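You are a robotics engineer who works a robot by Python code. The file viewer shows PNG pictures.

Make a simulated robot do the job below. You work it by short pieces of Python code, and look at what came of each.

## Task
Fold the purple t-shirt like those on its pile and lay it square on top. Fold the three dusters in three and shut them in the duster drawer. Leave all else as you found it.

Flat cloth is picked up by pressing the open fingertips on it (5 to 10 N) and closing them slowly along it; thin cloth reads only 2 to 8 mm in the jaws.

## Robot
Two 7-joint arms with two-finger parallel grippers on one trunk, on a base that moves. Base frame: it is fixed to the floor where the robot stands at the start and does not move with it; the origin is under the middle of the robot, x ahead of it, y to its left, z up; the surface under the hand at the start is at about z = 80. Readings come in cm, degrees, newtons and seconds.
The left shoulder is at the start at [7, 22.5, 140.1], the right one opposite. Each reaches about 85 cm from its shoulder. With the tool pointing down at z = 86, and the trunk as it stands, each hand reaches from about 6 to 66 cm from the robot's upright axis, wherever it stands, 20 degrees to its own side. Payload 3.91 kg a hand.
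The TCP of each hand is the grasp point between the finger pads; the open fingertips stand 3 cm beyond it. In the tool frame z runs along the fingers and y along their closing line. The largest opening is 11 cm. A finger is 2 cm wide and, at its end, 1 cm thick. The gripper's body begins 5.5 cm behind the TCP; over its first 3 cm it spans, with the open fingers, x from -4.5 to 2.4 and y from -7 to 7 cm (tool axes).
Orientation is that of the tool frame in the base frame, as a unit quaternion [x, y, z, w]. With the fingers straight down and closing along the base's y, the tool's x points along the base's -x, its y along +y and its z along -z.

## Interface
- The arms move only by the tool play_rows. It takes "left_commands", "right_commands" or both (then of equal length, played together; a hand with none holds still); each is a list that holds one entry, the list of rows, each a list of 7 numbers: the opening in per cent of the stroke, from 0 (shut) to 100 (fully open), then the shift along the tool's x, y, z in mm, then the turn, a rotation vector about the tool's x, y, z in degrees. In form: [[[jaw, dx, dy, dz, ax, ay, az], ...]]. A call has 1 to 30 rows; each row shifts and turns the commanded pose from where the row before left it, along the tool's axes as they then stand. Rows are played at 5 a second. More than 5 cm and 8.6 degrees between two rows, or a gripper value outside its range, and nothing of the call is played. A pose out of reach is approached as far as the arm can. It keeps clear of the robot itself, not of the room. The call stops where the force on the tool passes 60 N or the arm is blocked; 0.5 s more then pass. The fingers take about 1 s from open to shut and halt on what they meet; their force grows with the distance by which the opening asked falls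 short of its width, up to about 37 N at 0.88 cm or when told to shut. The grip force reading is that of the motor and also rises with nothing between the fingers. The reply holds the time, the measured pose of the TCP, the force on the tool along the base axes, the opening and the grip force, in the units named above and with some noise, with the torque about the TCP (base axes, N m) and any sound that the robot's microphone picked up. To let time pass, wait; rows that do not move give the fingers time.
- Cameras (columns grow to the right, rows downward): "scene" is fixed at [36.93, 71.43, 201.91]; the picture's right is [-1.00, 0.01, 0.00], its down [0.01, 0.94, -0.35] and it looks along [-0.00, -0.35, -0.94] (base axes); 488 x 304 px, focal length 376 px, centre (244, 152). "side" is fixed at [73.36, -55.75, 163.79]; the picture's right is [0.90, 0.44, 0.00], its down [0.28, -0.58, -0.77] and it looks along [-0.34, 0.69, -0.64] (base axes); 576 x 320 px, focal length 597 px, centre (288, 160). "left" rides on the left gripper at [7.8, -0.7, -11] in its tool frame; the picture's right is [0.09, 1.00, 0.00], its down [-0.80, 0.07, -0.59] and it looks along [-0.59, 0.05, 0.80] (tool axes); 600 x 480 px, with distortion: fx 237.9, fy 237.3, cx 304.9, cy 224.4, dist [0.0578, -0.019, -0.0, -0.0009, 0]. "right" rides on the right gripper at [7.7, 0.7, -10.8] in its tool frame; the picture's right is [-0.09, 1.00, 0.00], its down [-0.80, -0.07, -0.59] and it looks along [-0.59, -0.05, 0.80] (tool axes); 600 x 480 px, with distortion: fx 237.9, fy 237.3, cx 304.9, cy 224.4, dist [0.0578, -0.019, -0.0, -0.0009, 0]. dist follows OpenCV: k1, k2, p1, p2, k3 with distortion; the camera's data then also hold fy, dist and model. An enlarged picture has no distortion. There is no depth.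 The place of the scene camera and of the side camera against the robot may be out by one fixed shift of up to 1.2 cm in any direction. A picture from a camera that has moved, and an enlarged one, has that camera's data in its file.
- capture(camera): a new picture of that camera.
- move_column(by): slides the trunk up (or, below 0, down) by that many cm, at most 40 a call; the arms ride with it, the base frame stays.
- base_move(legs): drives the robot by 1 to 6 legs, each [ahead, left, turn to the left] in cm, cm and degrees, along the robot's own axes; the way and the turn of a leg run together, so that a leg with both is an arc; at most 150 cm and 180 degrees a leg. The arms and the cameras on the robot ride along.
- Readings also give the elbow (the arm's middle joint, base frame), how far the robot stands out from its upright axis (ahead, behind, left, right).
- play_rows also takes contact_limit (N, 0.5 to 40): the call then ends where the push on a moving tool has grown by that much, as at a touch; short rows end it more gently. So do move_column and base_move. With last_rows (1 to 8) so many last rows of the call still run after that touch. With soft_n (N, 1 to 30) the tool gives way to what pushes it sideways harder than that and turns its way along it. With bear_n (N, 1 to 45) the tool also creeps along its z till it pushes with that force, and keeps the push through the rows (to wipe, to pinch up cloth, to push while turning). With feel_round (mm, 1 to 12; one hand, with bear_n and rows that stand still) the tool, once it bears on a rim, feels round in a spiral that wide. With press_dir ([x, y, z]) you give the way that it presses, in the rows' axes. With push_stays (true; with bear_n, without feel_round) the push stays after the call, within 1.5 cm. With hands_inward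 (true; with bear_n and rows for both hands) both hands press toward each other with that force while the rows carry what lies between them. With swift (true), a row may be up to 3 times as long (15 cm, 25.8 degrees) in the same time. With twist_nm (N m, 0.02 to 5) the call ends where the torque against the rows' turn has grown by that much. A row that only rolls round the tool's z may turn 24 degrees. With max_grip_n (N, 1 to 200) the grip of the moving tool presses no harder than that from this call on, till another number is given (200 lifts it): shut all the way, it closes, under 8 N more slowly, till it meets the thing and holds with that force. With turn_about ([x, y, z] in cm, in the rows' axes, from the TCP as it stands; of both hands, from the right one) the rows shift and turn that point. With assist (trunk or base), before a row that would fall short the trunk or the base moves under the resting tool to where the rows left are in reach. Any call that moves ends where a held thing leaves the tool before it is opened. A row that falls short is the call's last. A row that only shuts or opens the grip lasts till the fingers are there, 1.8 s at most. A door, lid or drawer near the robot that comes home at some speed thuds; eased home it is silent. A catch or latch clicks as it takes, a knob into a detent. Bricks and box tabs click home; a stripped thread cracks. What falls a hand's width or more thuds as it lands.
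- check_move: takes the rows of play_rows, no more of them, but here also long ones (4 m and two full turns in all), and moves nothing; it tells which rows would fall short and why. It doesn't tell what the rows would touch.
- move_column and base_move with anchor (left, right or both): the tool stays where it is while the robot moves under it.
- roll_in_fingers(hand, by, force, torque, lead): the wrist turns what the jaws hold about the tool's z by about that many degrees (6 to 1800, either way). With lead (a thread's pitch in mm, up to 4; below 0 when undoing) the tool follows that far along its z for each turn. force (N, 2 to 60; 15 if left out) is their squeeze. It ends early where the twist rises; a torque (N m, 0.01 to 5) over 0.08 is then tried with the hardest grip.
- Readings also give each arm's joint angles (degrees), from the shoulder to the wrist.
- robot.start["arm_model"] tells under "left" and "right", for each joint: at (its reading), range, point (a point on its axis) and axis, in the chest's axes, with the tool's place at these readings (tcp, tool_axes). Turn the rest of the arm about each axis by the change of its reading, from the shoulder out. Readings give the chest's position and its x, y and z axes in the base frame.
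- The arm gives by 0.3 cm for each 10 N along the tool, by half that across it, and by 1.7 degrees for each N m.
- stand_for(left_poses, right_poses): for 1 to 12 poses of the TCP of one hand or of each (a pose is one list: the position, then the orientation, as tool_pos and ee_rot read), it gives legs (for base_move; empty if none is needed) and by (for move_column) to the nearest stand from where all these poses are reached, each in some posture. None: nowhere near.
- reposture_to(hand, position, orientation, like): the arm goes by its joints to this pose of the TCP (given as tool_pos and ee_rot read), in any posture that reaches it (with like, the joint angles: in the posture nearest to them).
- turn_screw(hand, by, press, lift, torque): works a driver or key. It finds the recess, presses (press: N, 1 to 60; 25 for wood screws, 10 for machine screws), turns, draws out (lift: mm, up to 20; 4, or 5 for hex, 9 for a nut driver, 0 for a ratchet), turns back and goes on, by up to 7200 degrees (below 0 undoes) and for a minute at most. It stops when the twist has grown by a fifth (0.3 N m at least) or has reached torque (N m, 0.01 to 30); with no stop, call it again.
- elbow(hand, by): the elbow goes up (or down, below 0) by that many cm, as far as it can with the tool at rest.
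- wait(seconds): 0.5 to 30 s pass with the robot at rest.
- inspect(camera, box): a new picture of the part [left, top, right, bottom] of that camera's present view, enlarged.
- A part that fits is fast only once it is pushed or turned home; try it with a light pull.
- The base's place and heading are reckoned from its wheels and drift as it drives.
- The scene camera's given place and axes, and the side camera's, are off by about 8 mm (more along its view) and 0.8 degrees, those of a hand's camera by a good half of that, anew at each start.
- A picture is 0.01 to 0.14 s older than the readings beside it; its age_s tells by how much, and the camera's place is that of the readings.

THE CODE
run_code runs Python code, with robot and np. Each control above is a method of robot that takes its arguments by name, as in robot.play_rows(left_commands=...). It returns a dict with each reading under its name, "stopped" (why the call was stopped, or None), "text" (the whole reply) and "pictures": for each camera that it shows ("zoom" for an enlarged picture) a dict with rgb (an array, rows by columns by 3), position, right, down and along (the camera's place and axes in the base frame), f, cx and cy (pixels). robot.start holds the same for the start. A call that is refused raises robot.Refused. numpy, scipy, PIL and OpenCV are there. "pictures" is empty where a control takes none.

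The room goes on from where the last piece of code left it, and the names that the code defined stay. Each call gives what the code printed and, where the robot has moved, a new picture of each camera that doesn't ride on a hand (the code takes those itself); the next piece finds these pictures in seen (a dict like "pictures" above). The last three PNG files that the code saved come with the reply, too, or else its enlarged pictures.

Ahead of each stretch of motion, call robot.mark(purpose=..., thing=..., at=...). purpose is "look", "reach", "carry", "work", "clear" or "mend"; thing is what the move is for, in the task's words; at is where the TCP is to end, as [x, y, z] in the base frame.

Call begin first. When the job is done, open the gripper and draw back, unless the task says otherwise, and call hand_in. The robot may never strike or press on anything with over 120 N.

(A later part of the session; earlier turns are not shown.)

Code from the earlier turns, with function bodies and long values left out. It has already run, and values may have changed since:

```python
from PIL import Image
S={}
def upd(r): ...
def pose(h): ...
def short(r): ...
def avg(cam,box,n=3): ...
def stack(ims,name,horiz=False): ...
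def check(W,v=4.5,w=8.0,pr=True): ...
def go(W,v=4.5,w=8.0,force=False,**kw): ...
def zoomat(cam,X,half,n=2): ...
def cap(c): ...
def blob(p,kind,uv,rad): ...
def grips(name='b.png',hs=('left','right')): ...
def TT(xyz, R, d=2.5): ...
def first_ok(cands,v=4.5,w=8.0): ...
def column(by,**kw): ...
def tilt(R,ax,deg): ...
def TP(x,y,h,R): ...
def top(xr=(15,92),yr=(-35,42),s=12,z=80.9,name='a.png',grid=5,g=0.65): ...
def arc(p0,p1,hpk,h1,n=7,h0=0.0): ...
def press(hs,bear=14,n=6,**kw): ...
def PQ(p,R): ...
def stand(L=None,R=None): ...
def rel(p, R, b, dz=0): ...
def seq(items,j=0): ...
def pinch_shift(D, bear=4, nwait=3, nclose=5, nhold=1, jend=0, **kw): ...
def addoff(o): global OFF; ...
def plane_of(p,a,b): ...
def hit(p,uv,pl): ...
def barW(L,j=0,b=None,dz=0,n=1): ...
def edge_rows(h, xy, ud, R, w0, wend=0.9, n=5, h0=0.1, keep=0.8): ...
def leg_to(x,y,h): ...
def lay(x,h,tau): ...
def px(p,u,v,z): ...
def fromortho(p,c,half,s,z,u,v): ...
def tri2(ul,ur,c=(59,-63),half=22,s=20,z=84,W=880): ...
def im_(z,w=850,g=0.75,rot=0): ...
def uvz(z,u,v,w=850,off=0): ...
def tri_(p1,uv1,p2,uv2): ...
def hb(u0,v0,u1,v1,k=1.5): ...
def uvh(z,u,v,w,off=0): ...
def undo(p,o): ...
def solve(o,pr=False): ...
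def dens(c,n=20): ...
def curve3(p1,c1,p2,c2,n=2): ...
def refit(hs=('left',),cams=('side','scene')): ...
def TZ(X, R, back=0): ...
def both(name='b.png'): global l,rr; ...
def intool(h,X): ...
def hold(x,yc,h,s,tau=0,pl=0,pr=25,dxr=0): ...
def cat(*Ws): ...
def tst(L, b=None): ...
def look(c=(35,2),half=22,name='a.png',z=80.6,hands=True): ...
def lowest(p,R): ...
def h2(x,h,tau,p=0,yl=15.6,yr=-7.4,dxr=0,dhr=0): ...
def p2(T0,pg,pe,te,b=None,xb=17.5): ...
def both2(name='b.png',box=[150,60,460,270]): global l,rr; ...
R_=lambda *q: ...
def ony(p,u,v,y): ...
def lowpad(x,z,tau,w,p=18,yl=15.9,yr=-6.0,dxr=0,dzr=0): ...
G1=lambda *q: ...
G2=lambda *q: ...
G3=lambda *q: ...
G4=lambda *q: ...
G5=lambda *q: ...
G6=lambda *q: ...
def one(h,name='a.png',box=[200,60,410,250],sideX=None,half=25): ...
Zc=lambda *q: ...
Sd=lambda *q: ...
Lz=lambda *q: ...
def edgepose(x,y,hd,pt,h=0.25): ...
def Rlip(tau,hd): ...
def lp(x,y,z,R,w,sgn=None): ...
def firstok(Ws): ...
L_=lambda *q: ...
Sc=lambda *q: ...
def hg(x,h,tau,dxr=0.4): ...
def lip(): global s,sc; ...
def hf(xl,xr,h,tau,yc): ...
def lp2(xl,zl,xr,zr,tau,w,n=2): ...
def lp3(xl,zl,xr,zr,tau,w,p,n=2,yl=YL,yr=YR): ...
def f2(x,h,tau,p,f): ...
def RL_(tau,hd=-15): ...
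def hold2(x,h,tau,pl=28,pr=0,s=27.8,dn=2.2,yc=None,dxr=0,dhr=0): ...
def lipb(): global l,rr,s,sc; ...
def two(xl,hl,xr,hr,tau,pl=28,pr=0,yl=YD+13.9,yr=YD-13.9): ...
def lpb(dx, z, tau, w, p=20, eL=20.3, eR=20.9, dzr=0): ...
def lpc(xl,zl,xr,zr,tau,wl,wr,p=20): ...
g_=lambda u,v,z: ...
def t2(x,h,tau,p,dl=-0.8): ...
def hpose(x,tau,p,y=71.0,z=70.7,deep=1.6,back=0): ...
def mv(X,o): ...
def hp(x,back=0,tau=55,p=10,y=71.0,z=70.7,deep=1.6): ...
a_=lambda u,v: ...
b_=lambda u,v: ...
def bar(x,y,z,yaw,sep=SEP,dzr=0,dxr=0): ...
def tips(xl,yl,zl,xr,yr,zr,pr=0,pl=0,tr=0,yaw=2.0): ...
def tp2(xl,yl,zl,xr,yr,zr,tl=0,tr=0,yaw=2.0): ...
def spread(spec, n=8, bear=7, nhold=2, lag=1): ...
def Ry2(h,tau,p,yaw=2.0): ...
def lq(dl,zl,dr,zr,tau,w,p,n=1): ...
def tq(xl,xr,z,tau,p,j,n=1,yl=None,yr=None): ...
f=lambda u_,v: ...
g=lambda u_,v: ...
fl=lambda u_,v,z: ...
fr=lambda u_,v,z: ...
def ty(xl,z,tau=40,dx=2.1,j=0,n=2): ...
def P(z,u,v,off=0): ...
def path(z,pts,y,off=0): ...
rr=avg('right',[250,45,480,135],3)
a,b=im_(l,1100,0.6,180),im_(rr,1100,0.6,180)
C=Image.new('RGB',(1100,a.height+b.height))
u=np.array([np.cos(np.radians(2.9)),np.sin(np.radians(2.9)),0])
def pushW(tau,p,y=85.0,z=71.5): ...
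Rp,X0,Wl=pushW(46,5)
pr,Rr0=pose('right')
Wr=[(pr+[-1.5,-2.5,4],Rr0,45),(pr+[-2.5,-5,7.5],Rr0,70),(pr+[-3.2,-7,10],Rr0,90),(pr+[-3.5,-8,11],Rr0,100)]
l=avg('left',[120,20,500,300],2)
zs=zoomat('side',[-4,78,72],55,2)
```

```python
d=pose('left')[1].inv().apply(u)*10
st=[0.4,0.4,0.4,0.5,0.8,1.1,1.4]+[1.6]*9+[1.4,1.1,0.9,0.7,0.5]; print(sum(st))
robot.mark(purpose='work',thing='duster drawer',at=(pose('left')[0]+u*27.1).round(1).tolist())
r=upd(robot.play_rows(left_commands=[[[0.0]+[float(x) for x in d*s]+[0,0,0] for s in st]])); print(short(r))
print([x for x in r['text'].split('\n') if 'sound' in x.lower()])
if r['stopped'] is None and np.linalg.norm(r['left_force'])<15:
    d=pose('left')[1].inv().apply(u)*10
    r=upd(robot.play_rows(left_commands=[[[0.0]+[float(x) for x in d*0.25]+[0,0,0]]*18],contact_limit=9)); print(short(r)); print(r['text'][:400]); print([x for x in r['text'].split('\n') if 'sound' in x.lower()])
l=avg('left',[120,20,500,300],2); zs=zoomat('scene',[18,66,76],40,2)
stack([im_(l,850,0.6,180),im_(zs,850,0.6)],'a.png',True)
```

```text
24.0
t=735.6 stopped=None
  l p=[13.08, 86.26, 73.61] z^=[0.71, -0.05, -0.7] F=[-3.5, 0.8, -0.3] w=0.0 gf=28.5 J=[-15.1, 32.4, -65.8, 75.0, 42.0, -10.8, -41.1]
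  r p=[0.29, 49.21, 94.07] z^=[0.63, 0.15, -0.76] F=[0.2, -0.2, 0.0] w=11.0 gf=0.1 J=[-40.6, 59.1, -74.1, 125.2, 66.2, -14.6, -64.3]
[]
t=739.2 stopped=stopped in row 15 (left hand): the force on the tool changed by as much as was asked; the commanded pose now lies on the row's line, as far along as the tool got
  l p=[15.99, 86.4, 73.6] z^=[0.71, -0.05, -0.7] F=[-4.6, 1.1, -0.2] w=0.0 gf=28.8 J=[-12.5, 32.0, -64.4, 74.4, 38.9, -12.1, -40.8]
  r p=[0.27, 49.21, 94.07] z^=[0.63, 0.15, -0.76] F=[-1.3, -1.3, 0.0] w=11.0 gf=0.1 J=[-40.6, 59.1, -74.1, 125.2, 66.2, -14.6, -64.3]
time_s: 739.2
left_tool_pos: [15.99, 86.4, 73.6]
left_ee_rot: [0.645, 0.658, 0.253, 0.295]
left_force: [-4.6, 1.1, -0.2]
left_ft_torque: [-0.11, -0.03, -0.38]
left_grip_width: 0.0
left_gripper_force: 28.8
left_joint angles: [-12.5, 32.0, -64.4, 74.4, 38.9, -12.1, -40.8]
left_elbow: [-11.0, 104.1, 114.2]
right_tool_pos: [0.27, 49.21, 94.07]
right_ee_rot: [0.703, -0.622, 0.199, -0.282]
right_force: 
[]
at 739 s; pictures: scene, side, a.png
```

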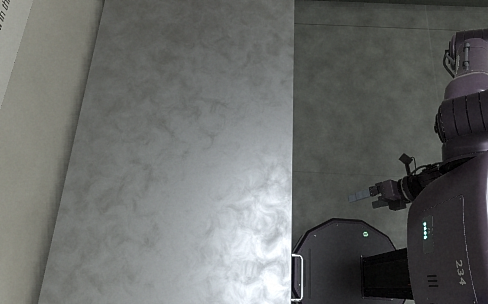

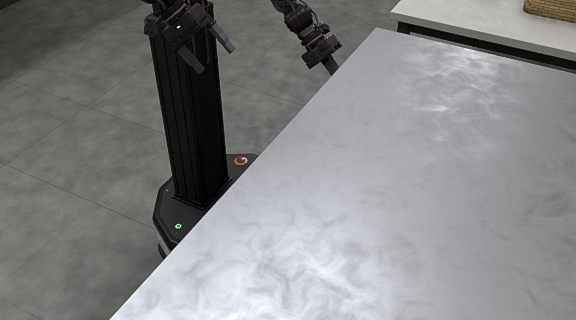

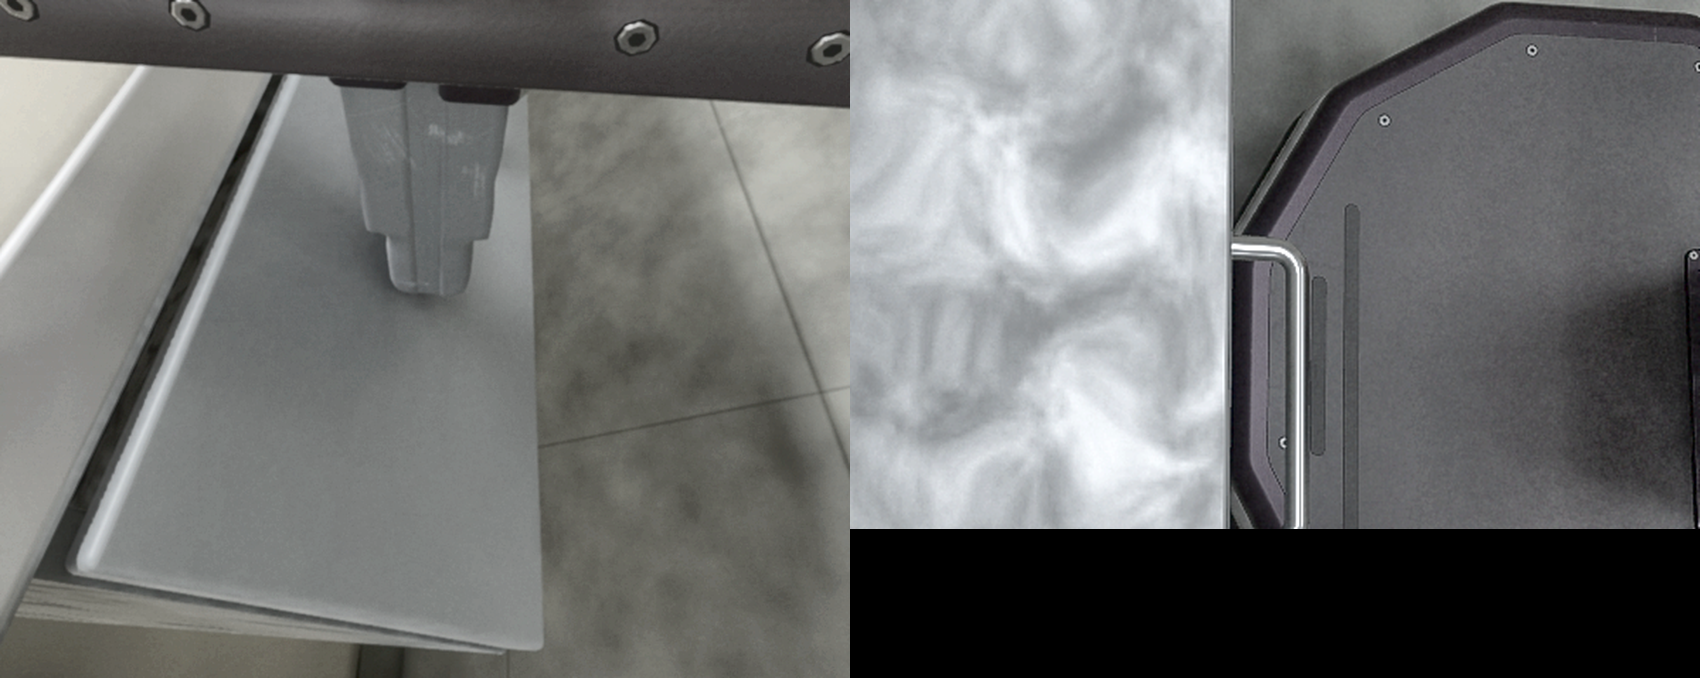

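```python
p0=robot.start['pictures']['scene']['rgb'].astype(float).mean(2); p1=np.mean([robot.capture(camera='scene')['pictures']['scene']['rgb'].astype(float).mean(2) for _ in range(3)],0)
for P_ in(p0,p1):
    s=P_[265:290,296:308].mean(0); w=np.clip(s-np.sort(s)[3],0,None); w=np.where(w>0.25*w.max(),w,0); print(s.round().tolist(), (w*np.arange(296,308)).sum()/w.sum())
a=Image.fromarray(robot.start['pictures']['scene']['rgb'][245:304,280:320]).resize((480,708),Image.BICUBIC); b=Image.fromarray(cap('scene')['rgb'][245:304,280:320]).resize((480,708),Image.BICUBIC)
stack([a,b],'a.png',True)
```

```text
[98.0, 99.0, 100.0, 101.0, 45.0, 144.0, 255.0, 79.0, 103.0, 103.0, 102.0, 102.0] 301.77633324489256
[84.0, 69.0, 75.0, 76.0, 45.0, 183.0, 232.0, 60.0, 47.0, 51.0, 67.0, 65.0] 301.58255554886495
at 739 s; pictures: a.png
```

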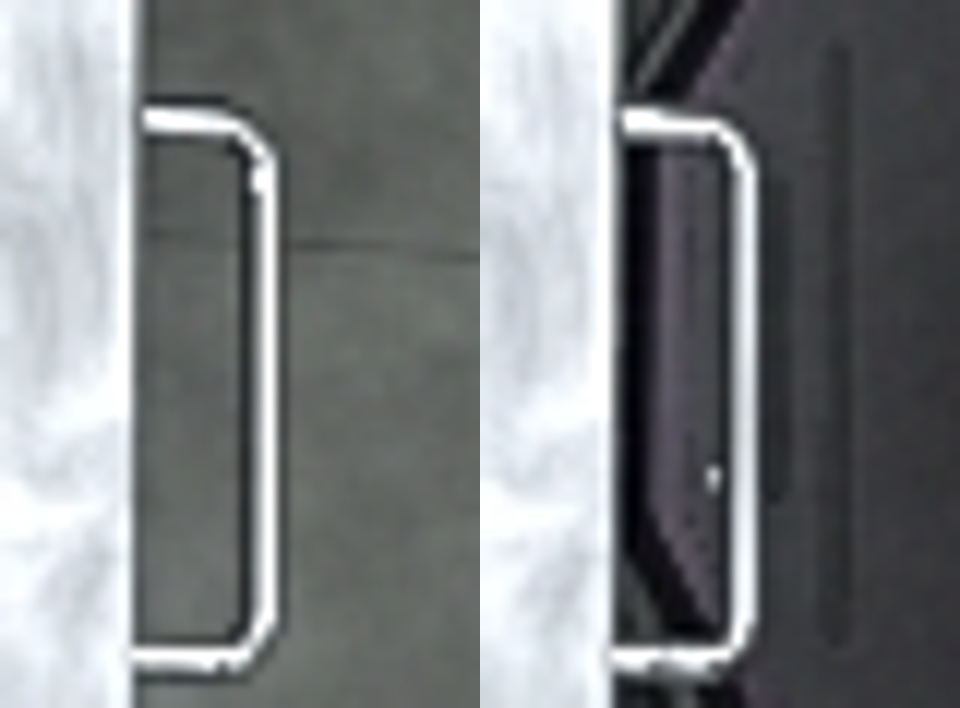

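```python
p,R=pose('left')
Wl=[(p-u*3.5+[0,0,1],R,0),(p-u*10+[0,1,7],R,40),(p-u*15+[0,3,15],R,85),(p-u*17+[0,4,21],R,100,2)]
robot.mark(purpose='clear',thing='duster drawer',at=Wl[-1][0].round(1).tolist())
r=go({'left':Wl},v=3.0,max_grip_n=200)
a=cap('left'); b=cap('right')
stack([im_(a,850,0.7,180),im_(b,850,0.7,180)],'a.png',True)
```

```text
t=742.0 stopped=None
  l p=[-1.03, 89.66, 94.58] z^=[0.72, -0.05, -0.7] F=[0.0, 1.1, 0.7] w=10.98 gf=0.1 J=[-41.5, 62.1, -74.5, 122.6, 71.5, -8.2, -58.4]
  r p=[0.27, 49.25, 94.08] z^=[0.63, 0.15, -0.76] F=[-0.2, 0.0, 0.8] w=11.0 gf=0.1 J=[-40.6, 59.2, -74.2, 125.4, 66.3, -14.6, -64.4]
  TEXT: left joints allow a turn about the tool's z of: [110.0, -230.0]
at 742 s; pictures: scene, side, a.png
```

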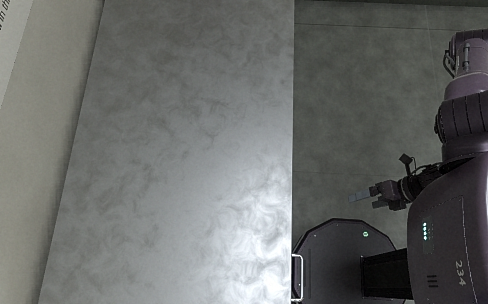

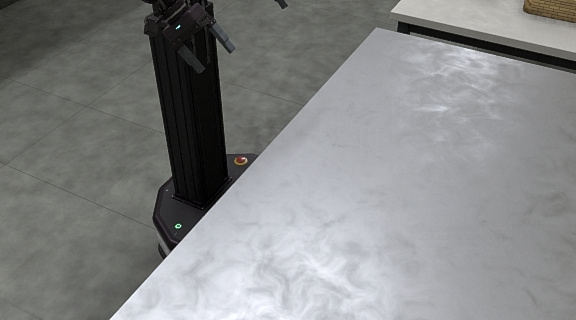

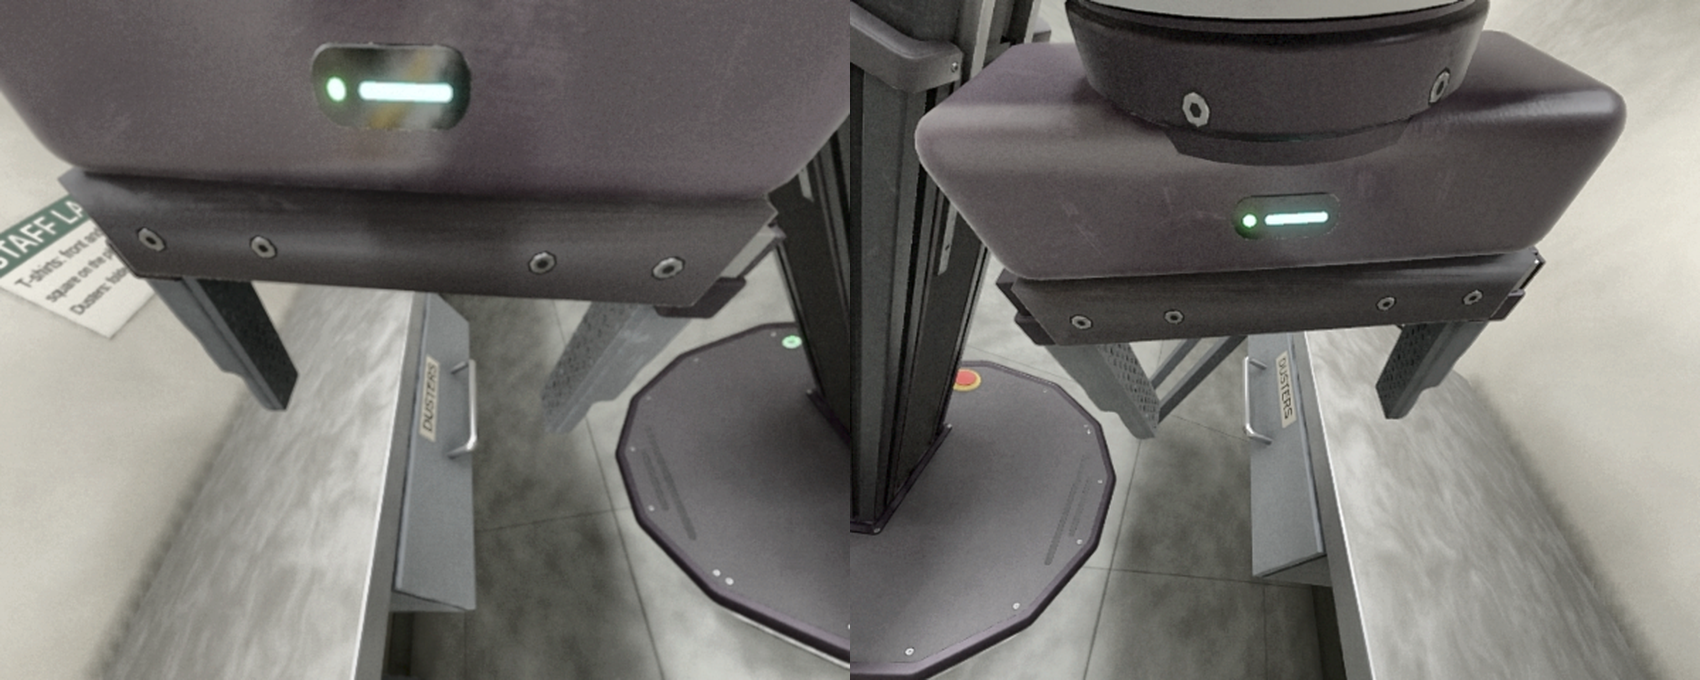

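Request:
hand_in()

```text
Handed in.
```

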